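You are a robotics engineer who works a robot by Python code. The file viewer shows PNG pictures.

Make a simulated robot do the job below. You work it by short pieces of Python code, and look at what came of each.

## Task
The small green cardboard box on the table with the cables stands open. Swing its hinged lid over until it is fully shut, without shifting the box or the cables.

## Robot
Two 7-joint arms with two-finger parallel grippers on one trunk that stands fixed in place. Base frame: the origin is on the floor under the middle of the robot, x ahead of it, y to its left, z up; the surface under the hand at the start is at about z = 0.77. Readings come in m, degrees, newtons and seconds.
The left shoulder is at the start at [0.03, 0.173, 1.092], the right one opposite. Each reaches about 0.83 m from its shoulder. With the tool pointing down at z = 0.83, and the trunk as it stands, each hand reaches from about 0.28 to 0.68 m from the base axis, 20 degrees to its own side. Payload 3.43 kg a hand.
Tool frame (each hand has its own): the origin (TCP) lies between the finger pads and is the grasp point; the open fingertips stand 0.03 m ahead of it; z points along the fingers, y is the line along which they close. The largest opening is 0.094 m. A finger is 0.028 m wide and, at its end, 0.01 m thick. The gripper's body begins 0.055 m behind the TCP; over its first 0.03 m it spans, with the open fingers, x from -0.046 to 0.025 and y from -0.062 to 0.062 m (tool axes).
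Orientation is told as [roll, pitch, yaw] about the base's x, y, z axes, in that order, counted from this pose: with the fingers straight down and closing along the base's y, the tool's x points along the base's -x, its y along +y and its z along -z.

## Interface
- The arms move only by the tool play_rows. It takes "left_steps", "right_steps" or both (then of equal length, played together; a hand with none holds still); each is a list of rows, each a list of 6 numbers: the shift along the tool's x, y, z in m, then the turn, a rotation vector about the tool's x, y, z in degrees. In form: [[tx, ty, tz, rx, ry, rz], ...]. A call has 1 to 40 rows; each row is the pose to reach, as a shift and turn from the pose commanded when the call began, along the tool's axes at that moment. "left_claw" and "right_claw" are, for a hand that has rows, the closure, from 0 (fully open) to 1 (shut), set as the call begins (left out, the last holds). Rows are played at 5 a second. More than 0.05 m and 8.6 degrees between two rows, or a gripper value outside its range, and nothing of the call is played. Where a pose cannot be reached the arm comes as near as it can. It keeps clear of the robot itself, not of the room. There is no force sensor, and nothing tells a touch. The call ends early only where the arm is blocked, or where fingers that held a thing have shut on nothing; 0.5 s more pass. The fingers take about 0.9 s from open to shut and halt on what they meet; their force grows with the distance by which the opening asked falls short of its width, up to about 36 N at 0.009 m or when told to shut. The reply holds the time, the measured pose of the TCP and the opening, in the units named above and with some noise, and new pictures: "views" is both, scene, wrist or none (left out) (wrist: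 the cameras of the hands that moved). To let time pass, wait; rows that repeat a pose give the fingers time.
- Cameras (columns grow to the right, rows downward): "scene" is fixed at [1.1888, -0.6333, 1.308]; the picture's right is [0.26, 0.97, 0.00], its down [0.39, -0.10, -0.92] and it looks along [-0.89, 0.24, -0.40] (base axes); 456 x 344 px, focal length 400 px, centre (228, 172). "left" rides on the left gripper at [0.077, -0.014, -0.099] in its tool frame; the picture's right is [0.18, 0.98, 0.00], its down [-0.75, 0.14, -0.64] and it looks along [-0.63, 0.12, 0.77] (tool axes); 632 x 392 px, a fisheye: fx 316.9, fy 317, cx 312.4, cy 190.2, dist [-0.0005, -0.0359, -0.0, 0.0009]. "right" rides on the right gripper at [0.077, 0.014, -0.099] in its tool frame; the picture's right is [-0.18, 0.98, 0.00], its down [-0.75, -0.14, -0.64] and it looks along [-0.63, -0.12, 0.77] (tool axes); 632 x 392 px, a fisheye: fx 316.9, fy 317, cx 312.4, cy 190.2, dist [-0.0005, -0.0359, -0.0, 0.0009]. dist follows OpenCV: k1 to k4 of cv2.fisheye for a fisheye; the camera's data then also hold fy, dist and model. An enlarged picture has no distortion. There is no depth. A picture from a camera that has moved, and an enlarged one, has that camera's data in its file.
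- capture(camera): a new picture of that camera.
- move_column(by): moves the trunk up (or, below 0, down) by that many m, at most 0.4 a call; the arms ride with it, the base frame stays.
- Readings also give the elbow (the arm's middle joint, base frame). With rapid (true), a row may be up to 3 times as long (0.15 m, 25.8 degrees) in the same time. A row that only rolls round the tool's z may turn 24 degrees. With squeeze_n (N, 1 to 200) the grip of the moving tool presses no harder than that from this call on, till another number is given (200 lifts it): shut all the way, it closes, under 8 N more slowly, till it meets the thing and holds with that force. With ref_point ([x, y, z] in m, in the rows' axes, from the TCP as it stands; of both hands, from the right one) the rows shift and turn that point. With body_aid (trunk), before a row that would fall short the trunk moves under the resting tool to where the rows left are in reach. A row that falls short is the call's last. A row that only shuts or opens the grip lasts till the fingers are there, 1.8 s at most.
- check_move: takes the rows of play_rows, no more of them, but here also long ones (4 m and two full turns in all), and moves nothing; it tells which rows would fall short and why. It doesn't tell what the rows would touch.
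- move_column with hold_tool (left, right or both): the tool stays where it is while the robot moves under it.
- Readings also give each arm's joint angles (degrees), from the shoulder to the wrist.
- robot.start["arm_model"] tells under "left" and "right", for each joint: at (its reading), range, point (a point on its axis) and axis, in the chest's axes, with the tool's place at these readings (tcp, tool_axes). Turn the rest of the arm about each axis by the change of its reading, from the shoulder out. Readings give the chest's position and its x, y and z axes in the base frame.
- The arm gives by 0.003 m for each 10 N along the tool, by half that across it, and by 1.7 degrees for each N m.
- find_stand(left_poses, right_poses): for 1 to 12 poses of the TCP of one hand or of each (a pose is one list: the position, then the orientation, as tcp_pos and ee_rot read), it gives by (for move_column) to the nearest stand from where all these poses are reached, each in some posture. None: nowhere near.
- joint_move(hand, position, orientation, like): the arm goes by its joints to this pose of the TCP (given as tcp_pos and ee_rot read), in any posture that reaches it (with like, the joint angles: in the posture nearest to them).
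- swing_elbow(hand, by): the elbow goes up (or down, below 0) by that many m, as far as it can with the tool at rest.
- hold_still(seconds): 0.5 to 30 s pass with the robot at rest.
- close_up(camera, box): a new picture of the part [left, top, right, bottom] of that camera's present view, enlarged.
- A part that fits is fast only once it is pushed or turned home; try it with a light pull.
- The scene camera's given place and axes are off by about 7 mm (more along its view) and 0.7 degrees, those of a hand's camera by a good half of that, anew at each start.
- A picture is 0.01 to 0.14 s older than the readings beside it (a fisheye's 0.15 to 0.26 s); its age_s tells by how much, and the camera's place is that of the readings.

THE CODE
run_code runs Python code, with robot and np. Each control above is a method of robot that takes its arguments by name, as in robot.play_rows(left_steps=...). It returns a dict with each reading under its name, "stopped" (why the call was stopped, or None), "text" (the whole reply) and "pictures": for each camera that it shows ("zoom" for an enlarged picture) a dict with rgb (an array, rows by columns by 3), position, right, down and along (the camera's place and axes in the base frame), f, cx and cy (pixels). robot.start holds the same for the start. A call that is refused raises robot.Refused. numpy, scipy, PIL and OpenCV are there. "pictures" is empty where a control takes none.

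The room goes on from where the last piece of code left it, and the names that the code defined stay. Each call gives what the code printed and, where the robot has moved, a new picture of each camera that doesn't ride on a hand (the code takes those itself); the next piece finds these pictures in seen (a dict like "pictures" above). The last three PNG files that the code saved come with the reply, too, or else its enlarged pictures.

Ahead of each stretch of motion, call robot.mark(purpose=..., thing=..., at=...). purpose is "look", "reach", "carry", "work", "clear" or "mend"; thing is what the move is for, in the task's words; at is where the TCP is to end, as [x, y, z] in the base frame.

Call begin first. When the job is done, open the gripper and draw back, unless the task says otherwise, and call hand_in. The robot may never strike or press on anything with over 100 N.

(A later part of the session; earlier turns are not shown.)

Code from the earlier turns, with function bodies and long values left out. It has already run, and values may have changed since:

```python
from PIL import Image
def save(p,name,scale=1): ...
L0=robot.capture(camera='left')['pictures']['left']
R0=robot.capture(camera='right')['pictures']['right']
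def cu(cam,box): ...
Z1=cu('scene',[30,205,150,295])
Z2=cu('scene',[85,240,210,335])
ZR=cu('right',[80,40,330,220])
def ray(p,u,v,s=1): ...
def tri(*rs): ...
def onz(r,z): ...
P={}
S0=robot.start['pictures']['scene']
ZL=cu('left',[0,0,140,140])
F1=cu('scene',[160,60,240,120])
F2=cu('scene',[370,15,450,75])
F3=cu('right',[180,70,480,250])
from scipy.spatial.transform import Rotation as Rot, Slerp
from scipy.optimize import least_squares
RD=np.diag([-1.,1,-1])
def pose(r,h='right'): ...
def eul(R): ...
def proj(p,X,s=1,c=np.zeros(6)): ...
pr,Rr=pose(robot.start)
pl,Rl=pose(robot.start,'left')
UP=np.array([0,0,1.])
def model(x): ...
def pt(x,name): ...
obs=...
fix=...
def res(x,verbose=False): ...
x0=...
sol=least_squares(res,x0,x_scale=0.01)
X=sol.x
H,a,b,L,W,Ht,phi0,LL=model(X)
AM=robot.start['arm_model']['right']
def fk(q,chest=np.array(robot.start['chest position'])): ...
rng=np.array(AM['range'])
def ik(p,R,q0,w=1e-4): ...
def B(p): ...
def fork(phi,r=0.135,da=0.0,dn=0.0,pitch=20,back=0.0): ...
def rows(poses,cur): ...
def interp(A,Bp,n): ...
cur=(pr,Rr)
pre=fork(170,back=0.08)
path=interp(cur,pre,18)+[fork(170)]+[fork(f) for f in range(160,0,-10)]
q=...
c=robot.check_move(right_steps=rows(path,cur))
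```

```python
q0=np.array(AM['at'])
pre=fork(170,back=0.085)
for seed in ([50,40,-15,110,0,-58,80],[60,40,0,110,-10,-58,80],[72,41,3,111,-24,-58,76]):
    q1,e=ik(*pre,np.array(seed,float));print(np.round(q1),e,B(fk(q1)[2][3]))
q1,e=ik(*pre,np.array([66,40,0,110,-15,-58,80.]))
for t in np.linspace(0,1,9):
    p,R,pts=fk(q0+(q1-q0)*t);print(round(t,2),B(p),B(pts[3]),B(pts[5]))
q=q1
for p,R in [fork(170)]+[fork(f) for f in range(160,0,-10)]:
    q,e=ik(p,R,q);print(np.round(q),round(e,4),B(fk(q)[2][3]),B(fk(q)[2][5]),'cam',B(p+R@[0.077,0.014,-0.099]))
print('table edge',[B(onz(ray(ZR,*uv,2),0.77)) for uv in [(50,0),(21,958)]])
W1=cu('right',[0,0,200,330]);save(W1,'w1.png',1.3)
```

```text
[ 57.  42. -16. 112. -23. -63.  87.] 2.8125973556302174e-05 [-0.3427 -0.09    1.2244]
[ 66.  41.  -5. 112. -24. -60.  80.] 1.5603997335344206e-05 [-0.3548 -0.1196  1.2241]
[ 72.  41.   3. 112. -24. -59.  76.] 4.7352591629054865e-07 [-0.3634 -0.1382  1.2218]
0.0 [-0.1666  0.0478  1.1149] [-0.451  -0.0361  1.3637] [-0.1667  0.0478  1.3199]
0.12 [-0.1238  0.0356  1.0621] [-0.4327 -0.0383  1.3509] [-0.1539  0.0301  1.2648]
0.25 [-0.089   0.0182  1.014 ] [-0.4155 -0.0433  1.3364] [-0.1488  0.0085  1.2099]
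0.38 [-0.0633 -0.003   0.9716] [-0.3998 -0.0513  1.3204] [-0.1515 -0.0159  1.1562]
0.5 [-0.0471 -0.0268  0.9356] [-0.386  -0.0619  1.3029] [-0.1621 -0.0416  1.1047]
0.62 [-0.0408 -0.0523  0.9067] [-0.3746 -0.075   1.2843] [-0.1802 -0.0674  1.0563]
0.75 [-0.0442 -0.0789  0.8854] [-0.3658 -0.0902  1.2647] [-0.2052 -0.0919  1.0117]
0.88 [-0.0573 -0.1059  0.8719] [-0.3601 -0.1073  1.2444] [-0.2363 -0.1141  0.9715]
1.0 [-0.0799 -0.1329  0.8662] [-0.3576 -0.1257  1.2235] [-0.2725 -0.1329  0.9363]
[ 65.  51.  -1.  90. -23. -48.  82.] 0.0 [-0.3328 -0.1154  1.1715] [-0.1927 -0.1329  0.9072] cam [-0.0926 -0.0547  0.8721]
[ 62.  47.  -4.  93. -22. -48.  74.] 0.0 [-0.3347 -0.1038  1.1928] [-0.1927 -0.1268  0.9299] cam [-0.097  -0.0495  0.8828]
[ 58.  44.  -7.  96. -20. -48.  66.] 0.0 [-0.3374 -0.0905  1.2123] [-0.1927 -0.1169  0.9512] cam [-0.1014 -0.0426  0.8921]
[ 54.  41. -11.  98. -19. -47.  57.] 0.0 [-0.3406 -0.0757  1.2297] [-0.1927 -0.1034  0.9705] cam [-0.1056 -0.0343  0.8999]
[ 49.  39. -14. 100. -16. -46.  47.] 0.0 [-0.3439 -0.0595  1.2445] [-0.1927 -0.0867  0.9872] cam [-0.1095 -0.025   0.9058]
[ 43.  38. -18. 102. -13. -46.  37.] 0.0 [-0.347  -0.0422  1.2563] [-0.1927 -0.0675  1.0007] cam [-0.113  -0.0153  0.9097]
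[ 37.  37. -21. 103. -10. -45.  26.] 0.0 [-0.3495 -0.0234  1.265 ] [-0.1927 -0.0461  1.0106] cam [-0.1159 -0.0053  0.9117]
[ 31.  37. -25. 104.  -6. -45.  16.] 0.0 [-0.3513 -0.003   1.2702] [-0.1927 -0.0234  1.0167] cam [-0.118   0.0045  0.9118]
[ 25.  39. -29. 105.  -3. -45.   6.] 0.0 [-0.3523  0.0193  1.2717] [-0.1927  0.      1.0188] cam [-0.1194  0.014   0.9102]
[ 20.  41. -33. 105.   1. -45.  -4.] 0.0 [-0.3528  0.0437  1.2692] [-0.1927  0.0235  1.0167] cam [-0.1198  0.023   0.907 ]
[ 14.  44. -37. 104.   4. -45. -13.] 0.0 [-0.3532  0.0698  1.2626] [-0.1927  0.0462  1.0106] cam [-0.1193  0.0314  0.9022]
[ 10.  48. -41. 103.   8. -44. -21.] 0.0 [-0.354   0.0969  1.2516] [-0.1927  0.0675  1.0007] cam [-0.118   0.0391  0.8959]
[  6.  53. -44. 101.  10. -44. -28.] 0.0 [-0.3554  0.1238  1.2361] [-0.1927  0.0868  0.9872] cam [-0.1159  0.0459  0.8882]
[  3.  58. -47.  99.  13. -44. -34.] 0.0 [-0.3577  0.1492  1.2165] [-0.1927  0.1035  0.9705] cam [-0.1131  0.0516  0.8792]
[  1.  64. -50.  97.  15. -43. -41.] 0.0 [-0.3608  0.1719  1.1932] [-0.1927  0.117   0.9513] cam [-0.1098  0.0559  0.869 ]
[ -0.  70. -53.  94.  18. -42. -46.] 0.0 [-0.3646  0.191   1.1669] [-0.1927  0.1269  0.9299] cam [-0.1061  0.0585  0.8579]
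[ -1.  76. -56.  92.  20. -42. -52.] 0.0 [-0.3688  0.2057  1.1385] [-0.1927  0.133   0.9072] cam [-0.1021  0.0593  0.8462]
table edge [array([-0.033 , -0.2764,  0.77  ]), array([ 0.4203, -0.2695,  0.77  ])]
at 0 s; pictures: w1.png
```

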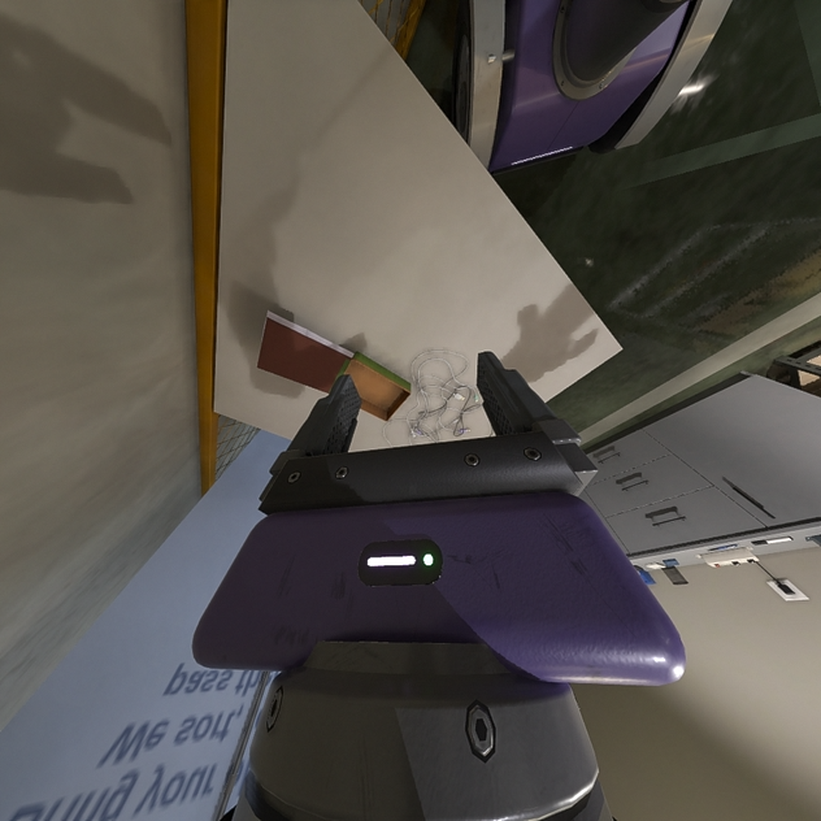

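```python
pre=fork(170,back=0.09)
q1,e=ik(*pre,np.array([60,40,-10,110,-22,-60,83.]))
robot.mark(purpose='reach',thing='hinged lid of the green cardboard box',at=list(map(float,pre[0])))
r=robot.joint_move(hand='right',position=list(map(float,pre[0])),orientation=list(map(float,eul(pre[1]))),like=list(map(float,q1)))
print(r['text']);cmd=pre
R1=robot.capture(camera='right')['pictures']['right'];save(R1,'r1.png',2)
S1=cu('scene',[20,150,240,344]);save(S1,'s1.png',2)
```

```text
time: 3.5
left_tcp_pos: [0.4294, -0.0163, 1.1933]
left_ee_rot: [0.0, 0.0, 0.0]
left_finger_gap: 0.0939
left_joint angles: [-34.4, 30.1, 1.6, 73.8, -16.9, 88.3, 38.2]
left_elbow: [0.1908, 0.1606, 1.3704]
right_tcp_pos: [0.303, -0.6566, 0.8685]
right_ee_rot: [69.7, -8.7, -132.5]
right_finger_gap: 0.0939
right_joint angles: [61.9, 40.3, -9.8, 113.0, -23.9, -61.9, 83.3]
right_elbow: [0.1337, -0.4501, 1.2259]
trunk travel left (down, up): [-0.208, 0.202]
chest position: [-0.0005, 0.0012, 1.0894]
chest axes: [[1.0, 0.0, 0.0], [0.0, 1.0, 0.0], [0.0, 0.0, 1.0]]
at 4 s; pictures: scene, r1.png, s1.png
```

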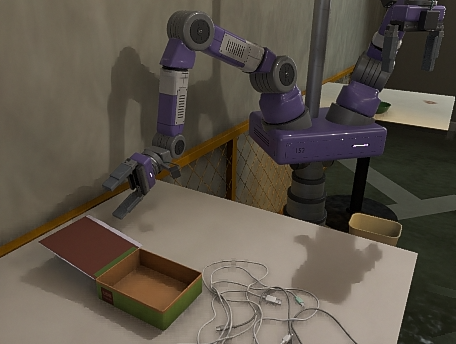

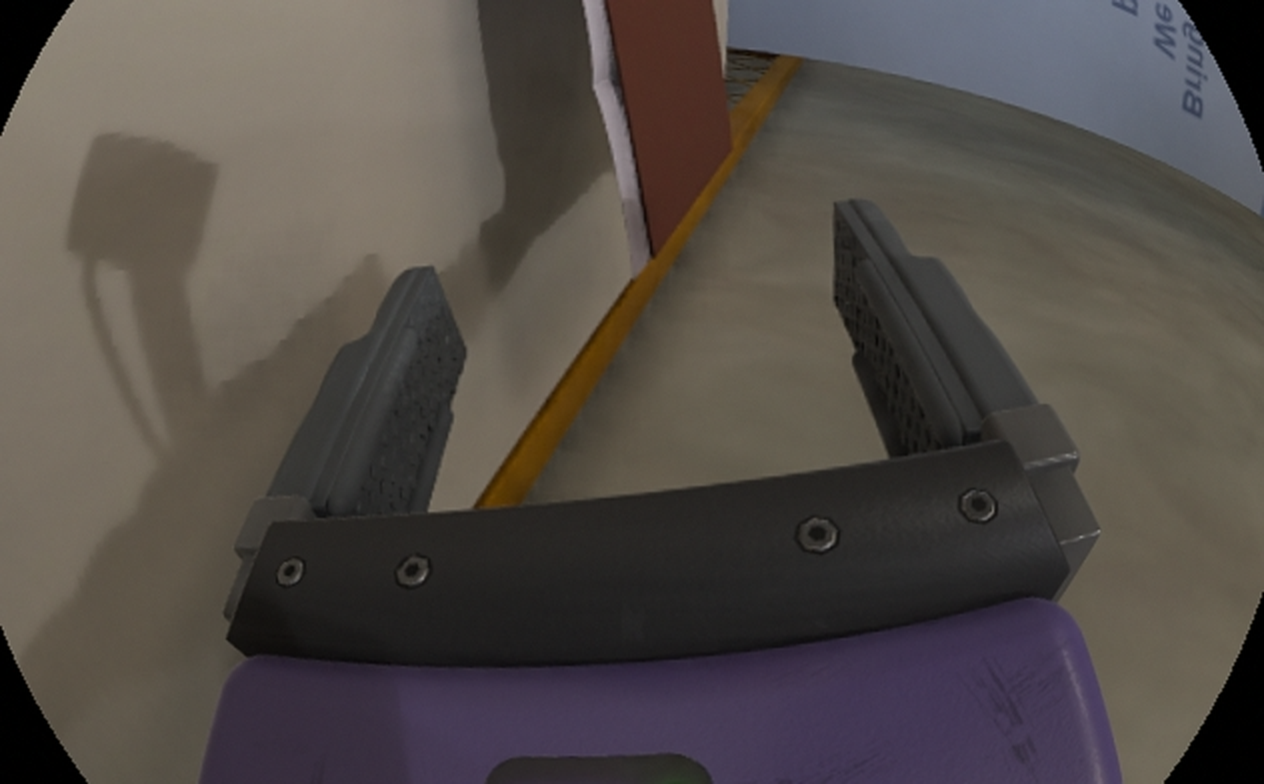

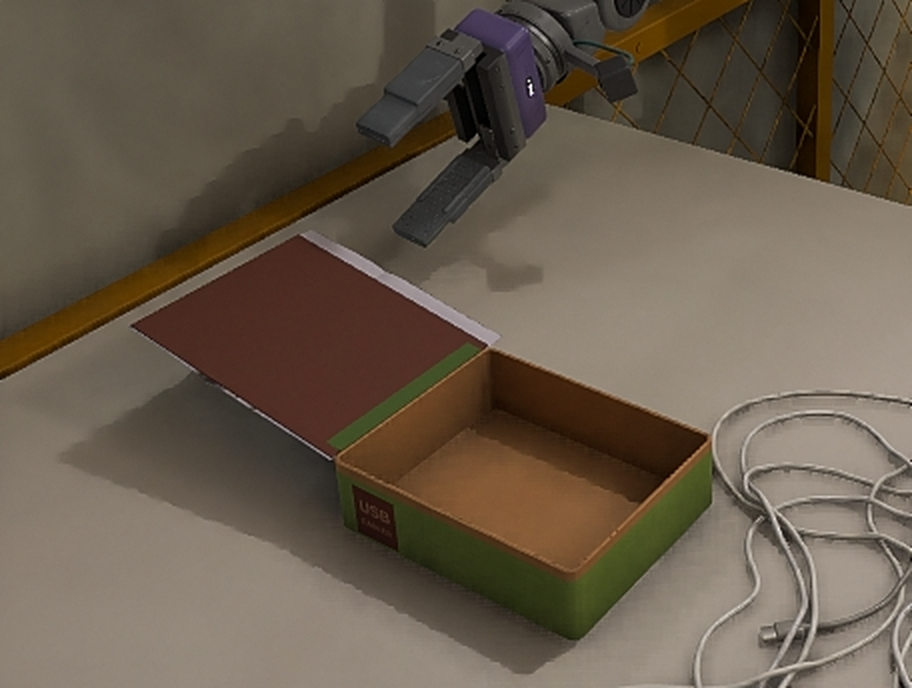

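```python
for n in ['ln','lf','pn']: print(n,proj(R1,pt(X,n),2,X[6:12]))
p1,Rr1=pose(r)
for v in [[0.014,-0.047,0.03],[-0.014,-0.047,0.03],[0.014,0.047,0.03]]: print(v,proj(S1,p1+Rr1@v,2,X[:6]))
RZ1=cu('right',[250,0,410,160]);save(RZ1,'rz1.png',1.5)
SZ1=cu('scene',[80,170,160,230]);save(SZ1,'sz1.png',2)
SZ2=cu('scene',[32,230,108,287]);Image.fromarray(np.clip(SZ2['rgb']*2.0,0,255).astype('uint8')).resize((912,688),Image.LANCZOS).save('sz2.png')
for n in ['ln','lf','pn']: print(n,proj(RZ1,pt(X,n),1.5,X[6:12]))
for v in [[0.014,-0.047,0.03],[-0.014,-0.047,0.03],[0.014,0.047,0.03]]: print(v,proj(SZ1,p1+Rr1@v,2,X[:6]))
```

```text
ln [650.1956 251.1508]
lf [728.6046 144.0627]
pn [630.8457 271.8933]
[0.014, -0.047, 0.03] [421.3769 240.4871]
[-0.014, -0.047, 0.03] [389.6435 225.2735]
[0.014, 0.047, 0.03] [390.3538 148.9474]
ln [428.9804 777.5603]
lf [631.2839 490.8352]
pn [381.7924 829.31  ]
[0.014, -0.047, 0.03] [457.4106 546.0187]
[-0.014, -0.047, 0.03] [355.4012 497.1136]
[0.014, 0.047, 0.03] [357.6847 251.7578]
at 4 s; pictures: rz1.png, sz1.png, sz2.png
```

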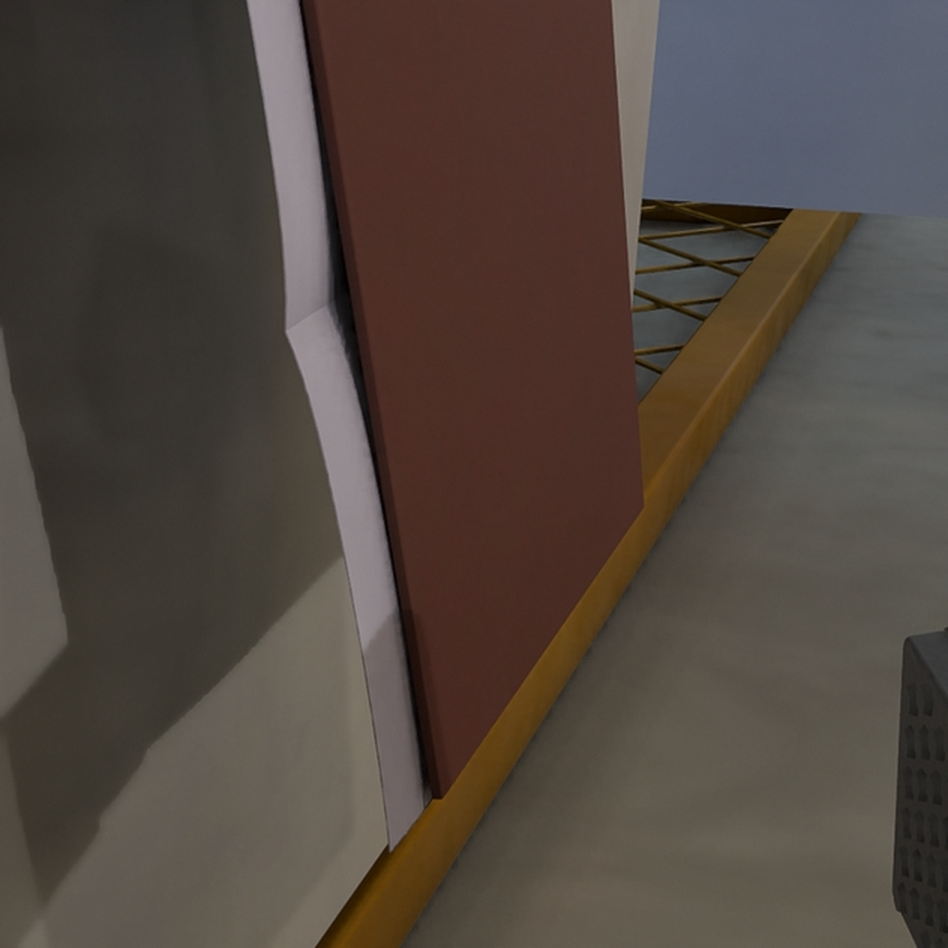

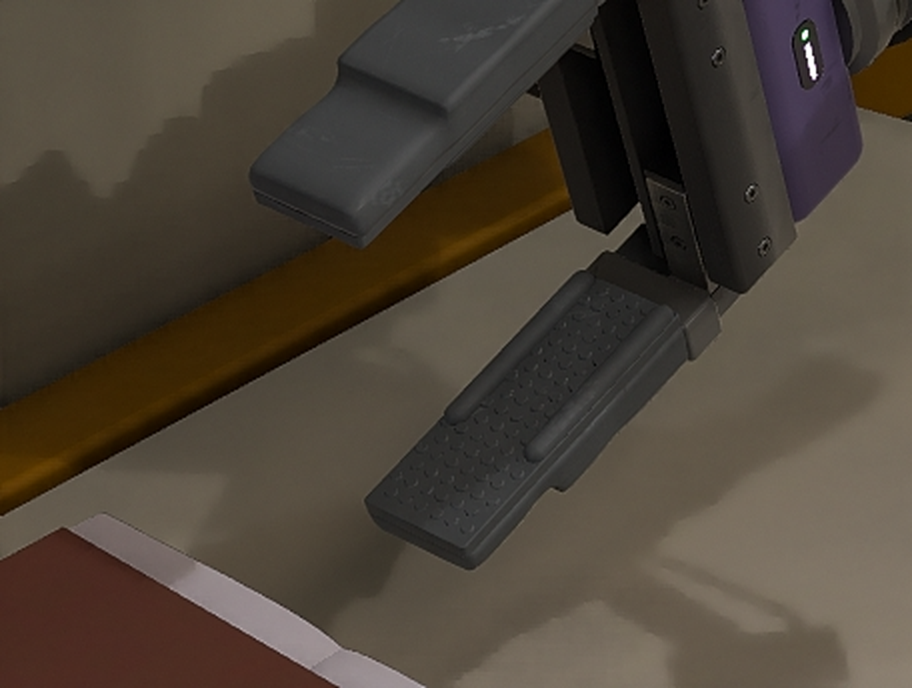

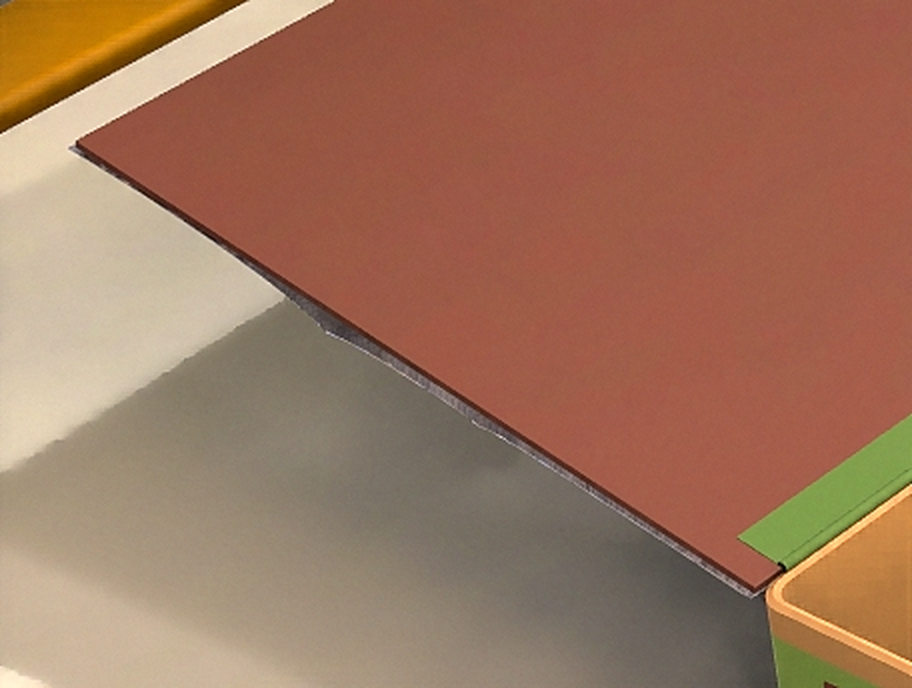

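```python
obs+=[(1,RZ1,1.5,'ln',(442,798)),(1,RZ1,1.5,'lf',(644,511)),(1,RZ1,1.5,'pn',(391,852))]
fix+=[(0,SZ1,2,p1+Rr1@[0.014,-0.047,0.03],(467,548)),(0,SZ1,2,p1+Rr1@[-0.014,-0.047,0.03],(364,500)),(0,SZ1,2,p1+Rr1@[0.014,0.047,0.03],(364,249))]
sol=least_squares(res,X,x_scale=0.01);X=sol.x;res(X,True)
print(model(X),np.degrees(X[[21,25]]))
H,a,b,L,W,Ht,phi0,LL=model(X)
print('paper',B(pt(X,'pn')),B(pt(X,'ph')))
def lidc(p,phi):
    f=np.radians(phi);u=b*np.cos(f)+UP*np.sin(f);n=-b*np.sin(f)+UP*np.cos(f)
    return np.array([(p-H)@a,(p-H)@u,(p-H)@n])
g=0.028
for phi in (170,90,60,10):
    p,R=fork(phi,da=-0.005,dn=0.0)
    print(phi,[lidc(p+R@[0,s*g/2,zz],phi) for s in(-1,1) for zz in (0.03,-0.005)])
```

```text
0 ln [ 0.3 -0.2]
1 ln [-0.3  0.1]
0 lf [ 0.3 -0.7]
1 lf [-0.6  0.4]
0 pn [ 0.  -0.2]
1 pn [-0.2 -0.1]
0 ph [ 0.1 -0.2]
1 ph [-0.4 -0.1]
2 ph [0.1 0.1]
0 hn [-0.2  1.1]
1 hn [ 0.2 -0. ]
2 hn [ 0.1 -1.9]
0 fn [-0.   1.7]
1 fn [-0.2  0. ]
2 fn [-3.7  1.8]
0 ff [-0.4 -0.4]
1 ff [ 0.9 -0.5]
2 ff [-0.   0.8]
0 hf [-0.2  0.7]
2 hf [1.  0.4]
0 fnb [ 0.1 -1.3]
1 fnb [0.1 1.3]
2 fnb [ 1.7 -0.6]
0 ffb [ 0.4 -0.2]
0 hfb [-0.8 -0.8]
1 hnb [ 0.7 -0.6]
0 tc [-1.2  0.7]
1 tc [1.1 1.2]
2 tc [ 0.6 -0.4]
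1 ln [-0.5 -0.2]
1 lf [-1.1 -0.7]
1 pn [-0.3 -0.5]
0 [ 0.3906 -0.5188  1.085 ] [1.4 0.4]
0 [ 0.3904 -0.4248  1.085 ] [-0.2  0.5]
0 [ 0.3624 -0.4248  1.085 ] [-0.6 -0.5]
0 [ 0.4435 -0.0633  1.1632] [1. 0.]
0 [0.4435 0.0307 1.1632] [-0.1 -0.3]
0 [0.4155 0.0307 1.1632] [-0.5 -0.9]
1 [ 0.3626 -0.5188  1.085 ] [1.1 0.1]
1 [ 0.3624 -0.4248  1.085 ] [-0.5  0. ]
1 [ 0.3906 -0.5188  1.085 ] [1.4 1. ]
1 [ 0.3904 -0.4248  1.085 ] [-0.6 -0.4]
0 [ 0.3155 -0.6605  0.8125] [-0.4  0.1]
0 [ 0.2968 -0.6809  0.8168] [-0.2 -0. ]
0 [ 0.3486 -0.6727  0.8997] [0.2 1.2]
(array([ 0.4563, -0.6256,  0.8131]), array([ 0.6981, -0.716 ,  0.    ]), array([ 0.716 ,  0.6981, -0.    ]), np.float64(0.16246247696222874), np.float64(0.12189891825844497), np.float64(0.0432390459602588), np.float64(2.9547029606080537), np.float64(0.16149884802282874)) [-45.7279 169.292 ]
paper [-0.0122 -0.1609  0.8401] [-0.0134 -0.0013  0.8137]
170 [array([0.0185, 0.1332, 0.0233]), array([-0.0144,  0.1353,  0.0115]), array([ 0.0279,  0.1332, -0.0031]), array([-0.005 ,  0.1353, -0.0149])]
90 [array([0.0232, 0.1247, 0.014 ]), array([-0.0097,  0.1367,  0.014 ]), array([ 0.0232,  0.1247, -0.014 ]), array([-0.0097,  0.1367, -0.014 ])]
60 [array([0.0257, 0.1261, 0.0086]), array([-0.0072,  0.1365,  0.0146]), array([ 0.0207,  0.1261, -0.0189]), array([-0.0122,  0.1365, -0.0129])]
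10 [array([0.0279, 0.1332, 0.0031]), array([-0.005 ,  0.1353,  0.0149]), array([ 0.0185,  0.1332, -0.0233]), array([-0.0144,  0.1353, -0.0115])]
at 4 s; pictures: none, as the robot has not moved
```

```python
PH0=np.degrees(phi0);g=0.026
tgt=fork(PH0,r=0.138,da=-0.005,dn=-0.002,pitch=15)
print([lidc(tgt[0]+tgt[1]@[0,s*g/2,zz],PH0) for s in(-1,1) for zz in (0.03,-0.005)])
def blend(A,Bp,ts):
    sl=Slerp([0,1],Rot.from_matrix([A[1],Bp[1]]))
    return [(A[0]+(Bp[0]-A[0])*t,sl(t).as_matrix()) for t in ts]
path=blend(cmd,tgt,[0.14,0.35,0.57,0.77,0.92,1])
robot.mark(purpose='reach',thing='hinged lid of the green cardboard box',at=list(map(float,tgt[0])))
r=robot.play_rows(right_steps=rows(path,cmd),right_claw=1-g/0.094);cmd=tgt
print(r['text'],tgt[0],eul(tgt[1]))
R2=robot.capture(camera='right')['pictures']['right'];save(R2,'r2.png',2)
S2=cu('scene',[20,150,240,344]);save(S2,'s2.png',2)
```

```text
[array([0.0207, 0.1366, 0.0182]), array([-0.0131,  0.1382,  0.0093]), array([ 0.0273,  0.1366, -0.0069]), array([-0.0065,  0.1382, -0.0158])]
time: 5.0
left_tcp_pos: [0.4295, -0.0163, 1.1933]
left_ee_rot: [0.0, 0.0, 0.0]
left_finger_gap: 0.0939
left_joint angles: [-34.4, 30.1, 1.6, 73.9, -17.0, 88.2, 38.2]
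left_elbow: [0.1908, 0.1606, 1.3704]
right_tcp_pos: [0.3557, -0.7171, 0.8396]
right_ee_rot: [74.5, -9.8, -133.1]
right_finger_gap: 0.026
right_joint angles: [61.6, 52.2, -7.9, 91.3, -22.5, -56.8, 85.0]
right_elbow: [0.1593, -0.4597, 1.167]
right joints allow a turn about the tool's z of: [240.0, -350.0]
trunk travel left (down, up): [-0.208, 0.202]
chest position: [-0.0005, 0.0012, 1.0894]
chest axes: [[1.0, 0.0, 0.0], [0.0, 1.0, 0.0], [0.0, 0.0, 1.0]] [ 0.356  -0.7164  0.8407] [  74.7633   -9.9948 -133.0214]
at 5 s; pictures: scene, r2.png, s2.png
```

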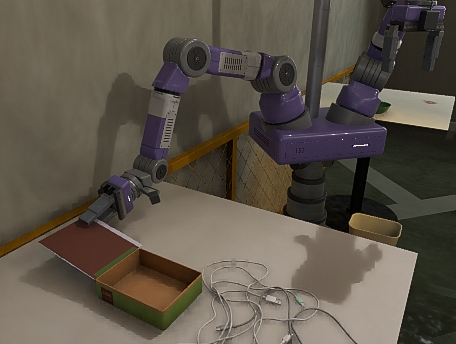

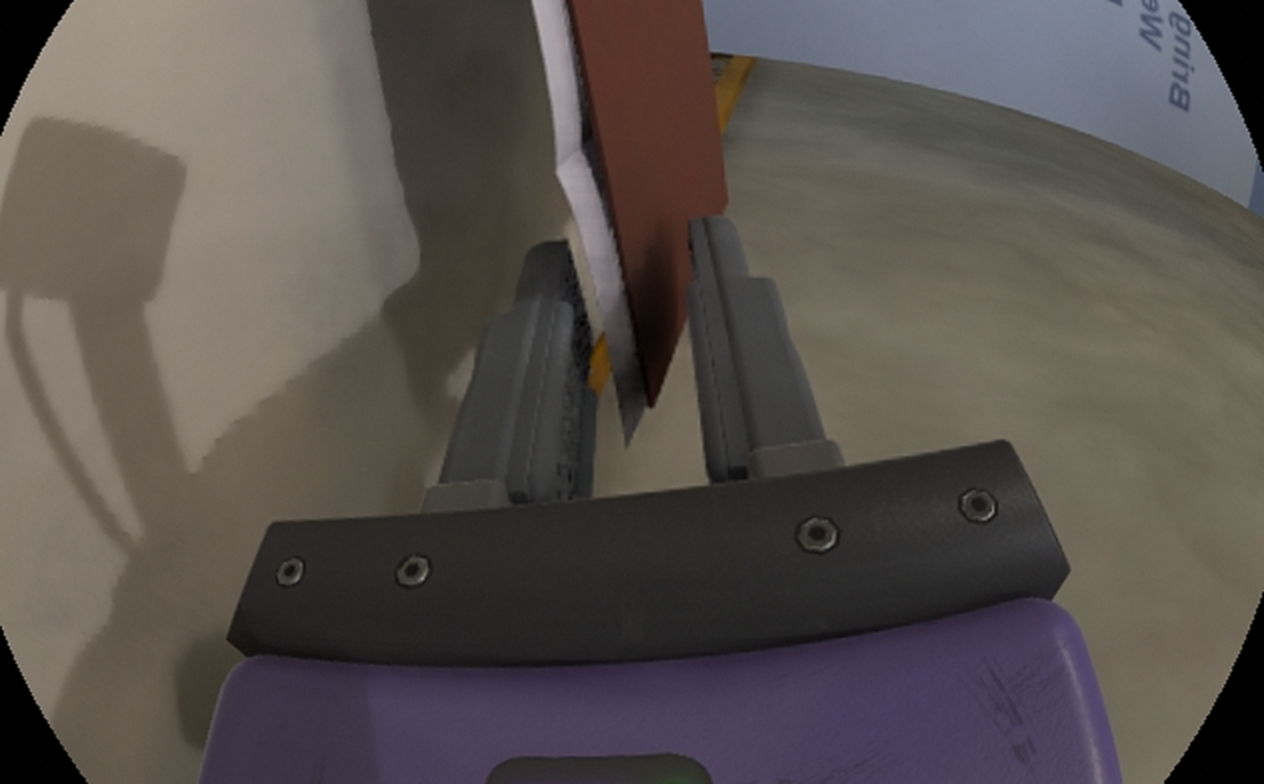

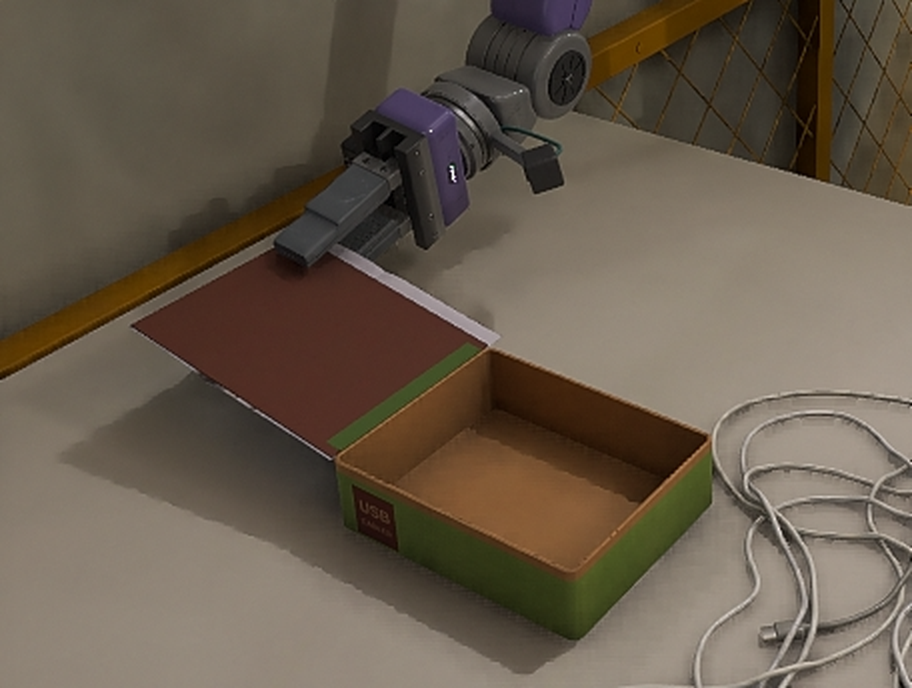

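```python
angs=[166,161,155,148,141,134,127,121,116]
path=[fork(f,r=0.138,da=-0.005,dn=-0.002,pitch=15) for f in angs]
rest=[fork(f,r=0.138,da=-0.005,dn=-0.002,pitch=15) for f in range(109,10,-7)]
print(robot.check_move(right_steps=rows(path+rest,cmd))['text'])
robot.mark(purpose='work',thing='hinged lid of the green cardboard box',at=list(map(float,path[-1][0])))
r=robot.play_rows(right_steps=rows(path,cmd));cmd=path[-1]
print(r['text'],cmd[0],eul(cmd[1]))
R3=robot.capture(camera='right')['pictures']['right'];save(R3,'r3.png',2)
S3=cu('scene',[20,150,240,344]);save(S3,'s3.png',2)
```

```text
every row is in reach
time: 7.3
left_tcp_pos: [0.4295, -0.0163, 1.1933]
left_ee_rot: [0.0, 0.0, 0.0]
left_finger_gap: 0.0939
left_joint angles: [-34.4, 30.1, 1.6, 73.9, -17.0, 88.3, 38.2]
left_elbow: [0.1908, 0.1606, 1.3704]
right_tcp_pos: [0.4103, -0.662, 0.9375]
right_ee_rot: [59.6, -59.9, -108.6]
right_finger_gap: 0.0261
right_joint angles: [38.3, 39.3, -23.7, 104.7, -11.5, -54.4, 34.5]
right_elbow: [0.2015, -0.3962, 1.254]
right joints allow a turn about the tool's z of: [290.0, -310.0]
trunk travel left (down, up): [-0.208, 0.202]
chest position: [-0.0006, 0.0012, 1.0894]
chest axes: [[1.0, 0.0, 0.0001], [0.0, 1.0, 0.0], [-0.0001, 0.0, 1.0]] [ 0.4108 -0.663   0.938 ] [  59.2698  -59.5691 -108.5894]
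at 7 s; pictures: scene, r3.png, s3.png
```

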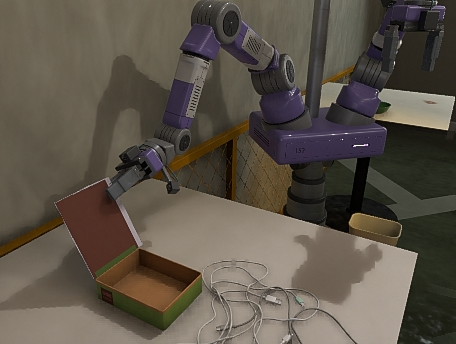

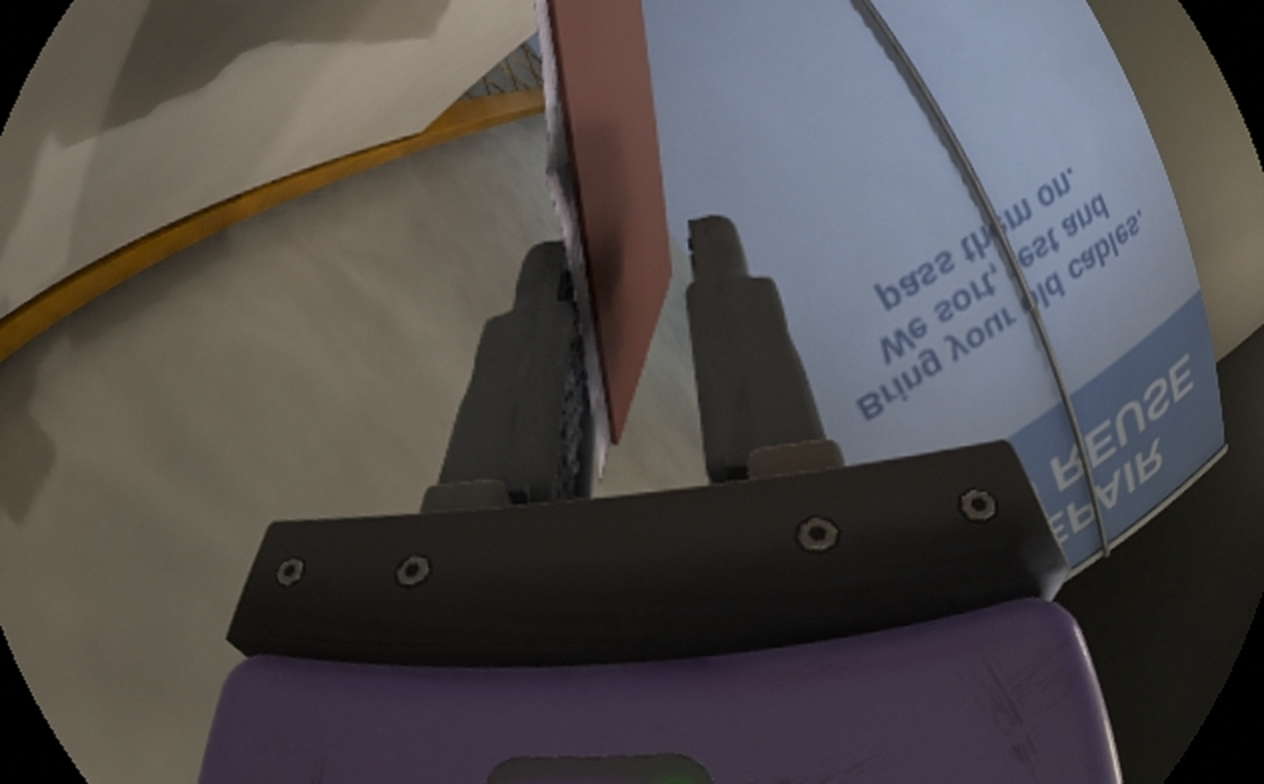

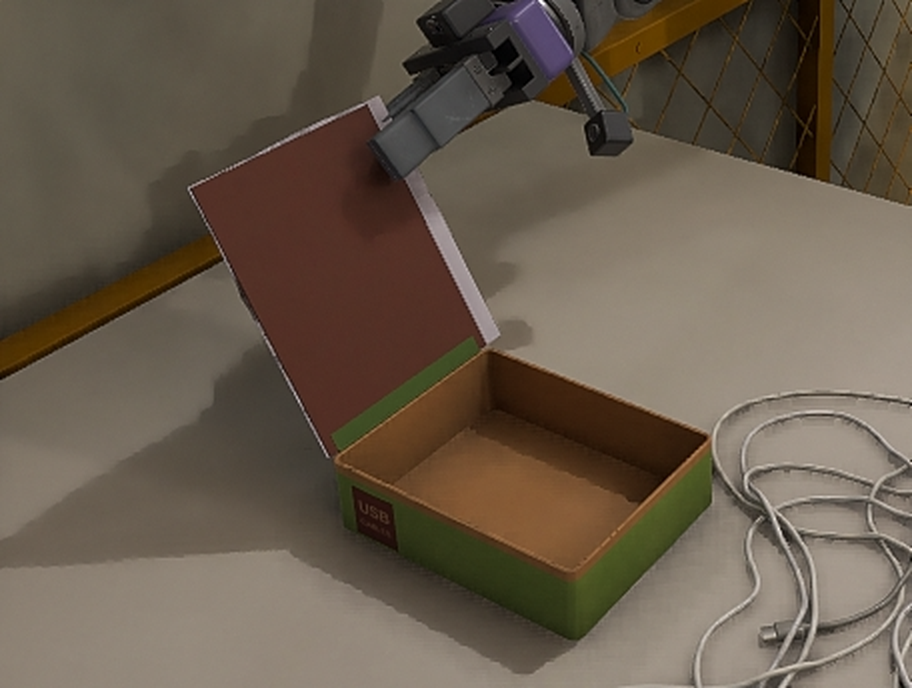

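```python
angs=[112,106,99,91.5,84,76.5,69,62,55,49,44,40]
path=[fork(f,r=0.138,da=-0.005,dn=-0.002,pitch=15) for f in angs]
robot.mark(purpose='work',thing='hinged lid of the green cardboard box',at=list(map(float,path[-1][0])))
r=robot.play_rows(right_steps=rows(path,cmd));cmd=path[-1]
print(r['text'],cmd[0],eul(cmd[1]))
R4=robot.capture(camera='right')['pictures']['right'];save(R4,'r4.png',2)
S4=cu('scene',[20,150,240,344]);save(S4,'s4.png',2)
```

```text
time: 10.1
left_tcp_pos: [0.4294, -0.0163, 1.1933]
left_ee_rot: [0.0, 0.0, 0.0]
left_finger_gap: 0.0939
left_joint angles: [-34.3, 30.0, 1.6, 74.0, -17.0, 88.1, 38.2]
left_elbow: [0.1891, 0.1624, 1.3719]
right_tcp_pos: [0.528, -0.5465, 0.8993]
right_ee_rot: [-70.9, -37.4, 32.4]
right_finger_gap: 0.026
right_joint angles: [2.8, 60.8, -47.3, 100.7, 16.5, -51.0, -34.1]
right_elbow: [0.322, -0.2579, 1.2062]
right joints allow a turn about the tool's z of: [350.0, -230.0]
trunk travel left (down, up): [-0.208, 0.202]
chest position: [0.0003, -0.0006, 1.0911]
chest axes: [[1.0, 0.0, 0.0001], [0.0, 1.0, 0.0], [-0.0001, 0.0, 1.0]] [ 0.5294 -0.5473  0.9002] [-70.9703 -37.4598  32.4246]
at 10 s; pictures: scene, r4.png, s4.png
```

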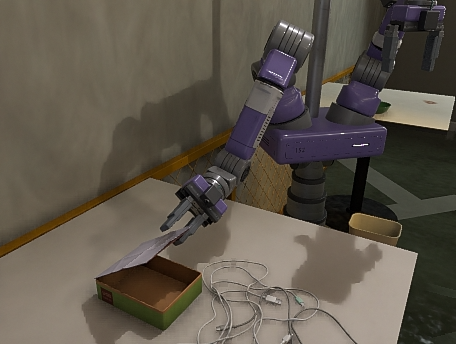

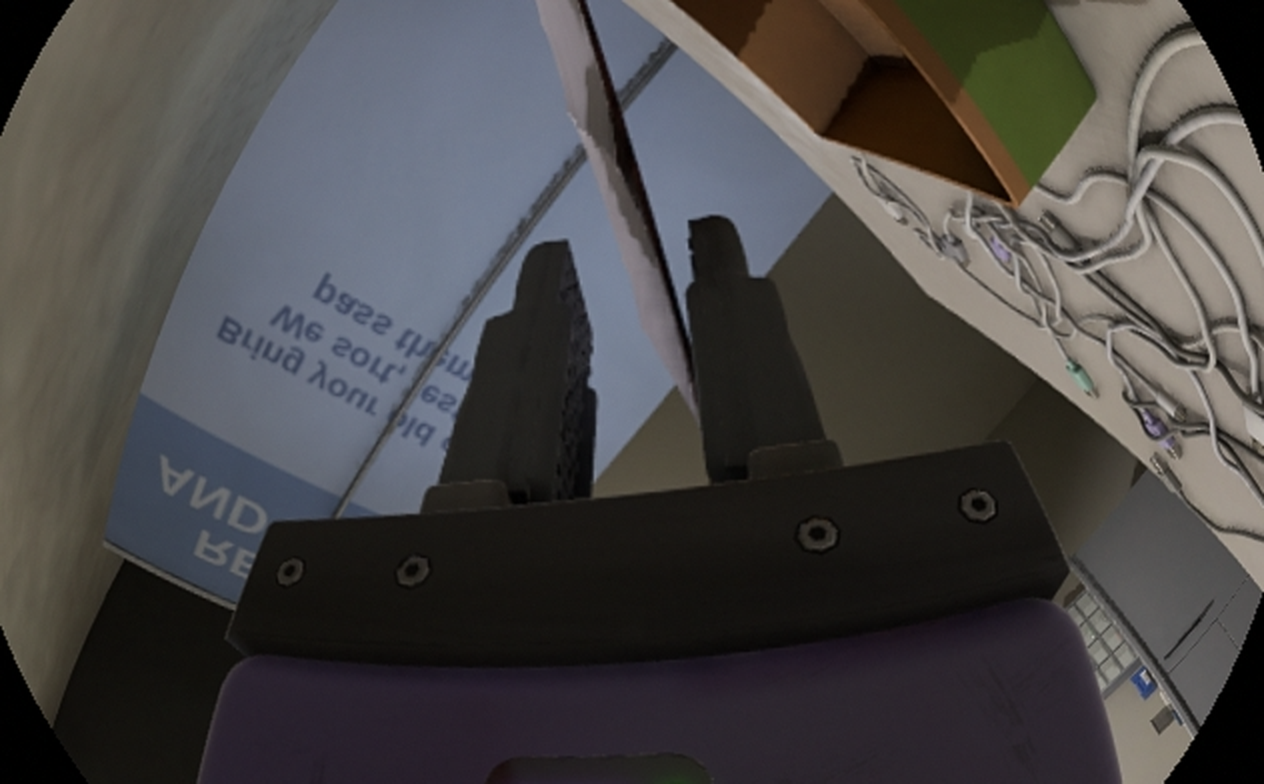

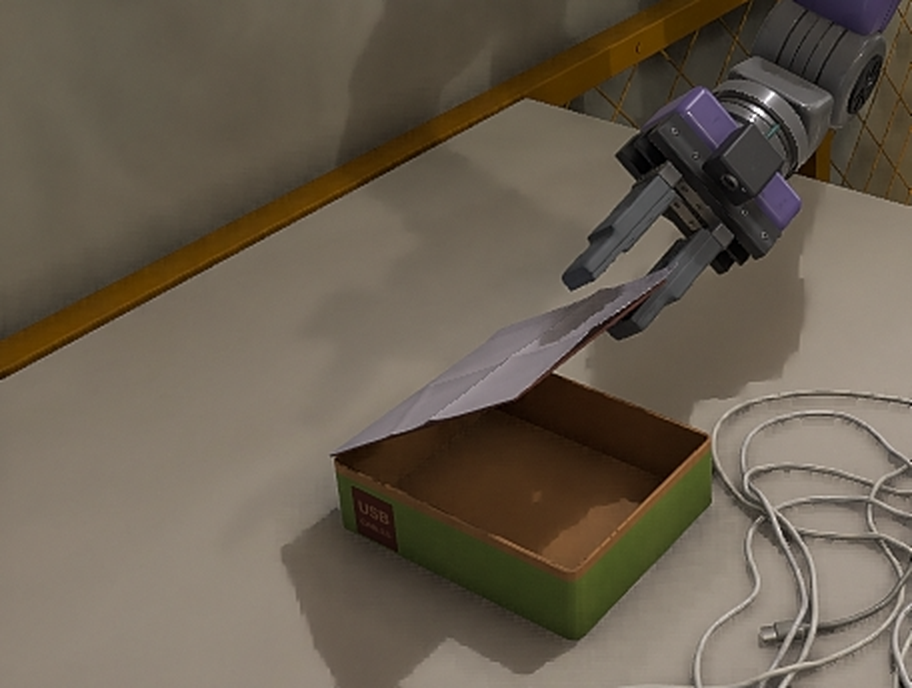

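```python
RZ4=cu('right',[270,90,400,230]);save(RZ4,'rz4.png',1.3)
SZ4=cu('scene',[140,205,220,265]);save(SZ4,'sz4.png',2)
p4,Rr4=pose(r)
print('front near corner pred',proj(R4,pt(X,'fn'),2,X[6:12]),proj(R4,pt(X,'ff'),2,X[6:12]),proj(R4,pt(X,'fnb'),2,X[6:12]))
print('lower tip',B(p4+Rr4@[0,0.013,0.03]),B(cmd[0]+cmd[1]@[0,0.013,0.03]))
def fingerpts(p,R,g,s=1):
    return [p+R@[x,s*(g/2+t),z] for x in(-.014,.014) for z,t in [(0.03,0),(0.03,0.01),(0.005,0.012),(0.004,0.018),(-0.04,0.02)]]
def bytip(ta,tb,tz,roll,pitch,g):
    _,R=fork(roll,pitch=pitch)
    T=H+a*ta+b*tb;T[2]=tz
    return T-R@[0,g/2,0.03],R
def contact(p,R,g,ea):
    out=[]
    for x in(-.014,.014):
        T=p+R@[x,g/2,0.03];s=(B(T)[0]-ea)/(R[:,2]@a);C=B(T-R[:,2]*s)
        out.append((round(np.degrees(np.arctan2(C[2]-H[2],C[1])),1),round(np.hypot(C[2]-H[2],C[1]),3),round(s,4)))
    return [tuple(map(float,o)) for o in out]
print(contact(p4,Rr4,0.026,-0.012),contact(p4,Rr4,0.026,0))
for f in (32,34,36,38):
    u=b*np.cos(np.radians(f))+UP*np.sin(np.radians(f));print(f,proj(SZ4,H+u*LL,2,X[:6]),proj(SZ4,H+u*LL+a*W,2,X[:6]))
```

```text
front near corner pred [1024.7265  206.3187] [821.7625 134.9068] [1101.4393   99.4411]
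lower tip [0.0198 0.1147 0.8817] [0.0214 0.1152 0.8827]
[(34.5, 0.152, 0.0353), (33.3, 0.124, 0.0305)] [(33.5, 0.151, 0.0228), (32.0, 0.122, 0.0181)]
32 [580.0737 312.0039] [ 89.4334 697.0693]
34 [564.2963 282.3033] [ 70.9844 663.2921]
36 [547.7125 252.8621] [ 51.6967 629.7379]
38 [530.3495 223.7303] [ 31.6031 596.4664]
at 10 s; pictures: rz4.png, sz4.png
```

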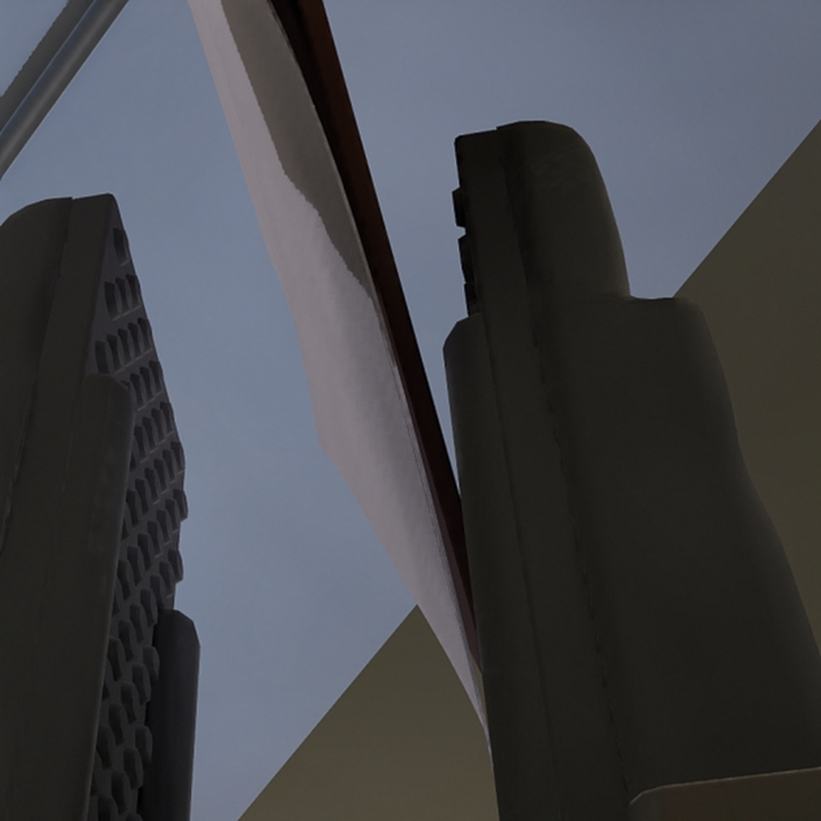

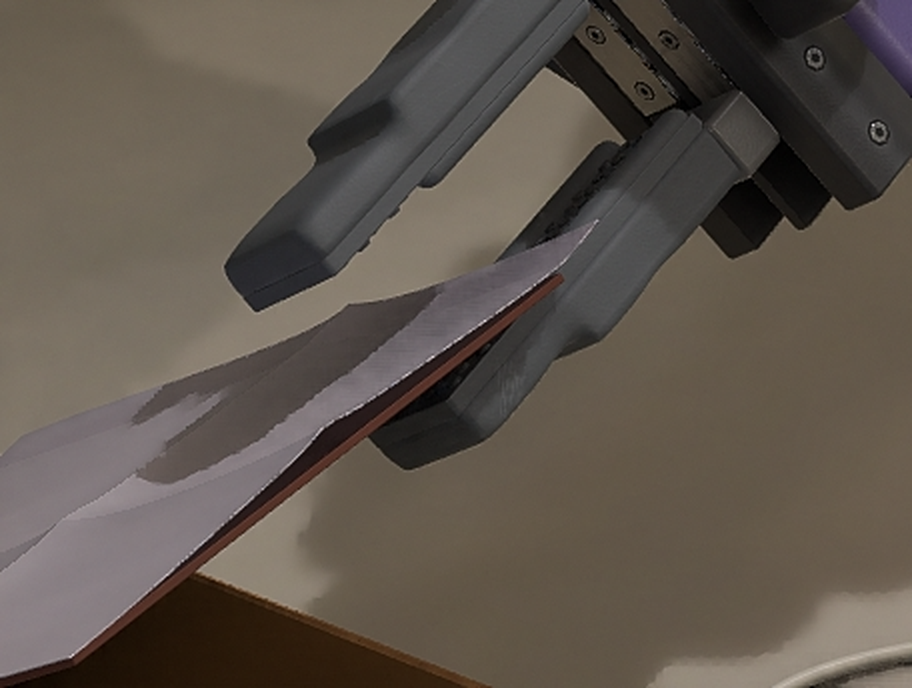

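```python
g2=0.036
path=[]
for t in [0.12,0.28,0.46,0.64,0.8,0.92,1]:
    ang=np.radians(29.5+(6.4-29.5)*t);rr=0.1346+(0.138-0.1346)*t
    path.append(bytip(0.0205+(0.008-0.0205)*t**1.5,rr*np.cos(ang),H[2]+rr*np.sin(ang),40+(8-40)*t,15+(32-15)*min(1,t*1.15),g2))
for p,R in path:
    print(B(p),contact(p,R,g2,-0.012),'low',min(q[2] for q in fingerpts(p,R,g2))-H[2],'upper tip',np.degrees(np.arctan2(*(B(p+R@[0,-g2/2,0.03])-[0,0,H[2]])[[2,1]])))
print(robot.check_move(right_steps=rows(path,cmd))['text'])
robot.mark(purpose='work',thing='hinged lid of the green cardboard box',at=list(map(float,path[-1][0])))
r=robot.play_rows(right_steps=rows(path,cmd),right_claw=1-g2/0.094);cmd=path[-1]
print(r['text'],cmd[0],eul(cmd[1]))
R5=robot.capture(camera='right')['pictures']['right'];save(R5,'r5.png',2)
S5=cu('scene',[20,150,240,344]);save(S5,'s5.png',2)
```

```text
[-0.0043  0.1103  0.8968] [(30.9, 0.154, 0.036), (29.7, 0.126, 0.031)] low 0.045246411122864205 upper tip 41.64227164517207
[-0.004   0.1159  0.8913] [(27.7, 0.155, 0.0353), (26.9, 0.126, 0.0301)] low 0.03843207048422659 upper tip 37.58663856230503
[-0.0041  0.1217  0.8844] [(23.9, 0.155, 0.0338), (23.6, 0.127, 0.0288)] low 0.030591930181206428 upper tip 32.94232778829418
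[-0.0046  0.1269  0.8769] [(20.0, 0.155, 0.0316), (20.1, 0.127, 0.0272)] low 0.022559816446630743 upper tip 28.222214817885913
[-0.0053  0.1309  0.8697] [(16.4, 0.155, 0.0292), (16.9, 0.127, 0.0256)] low 0.015249330052413024 upper tip 23.977279610820396
[-0.0066  0.1335  0.8638] [(13.4, 0.154, 0.0267), (14.0, 0.126, 0.024)] low 0.009527761657790124 upper tip 20.904162067472186
[-0.008   0.135   0.8595] [(11.2, 0.154, 0.0246), (11.9, 0.126, 0.0225)] low 0.005556726250277033 upper tip 18.978341767610257
every row is in reach
time: 11.9
left_tcp_pos: [0.4295, -0.0163, 1.1933]
left_ee_rot: [0.0, 0.0, 0.0]
left_finger_gap: 0.0939
left_joint angles: [-34.3, 30.0, 1.6, 74.0, -17.0, 88.1, 38.2]
left_elbow: [0.1895, 0.1607, 1.3721]
right_tcp_pos: [0.5484, -0.5259, 0.8594]
right_ee_rot: [-58.1, -5.7, 40.5]
right_finger_gap: 0.036
right_joint angles: [-2.6, 65.5, -54.7, 94.6, 6.1, -27.6, -50.7]
right_elbow: [0.3348, -0.2273, 1.194]
right joints allow a turn about the tool's z of: [360.0, -220.0]
trunk travel left (down, up): [-0.208, 0.202]
chest position: [0.0004, -0.0006, 1.0911]
chest axes: [[1.0, 0.0, 0.0], [0.0, 1.0, 0.0], [0.0, 0.0, 1.0]] [ 0.5474 -0.5256  0.8595] [-57.8181  -5.7602  40.6581]
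at 12 s; pictures: scene, r5.png, s5.png
```

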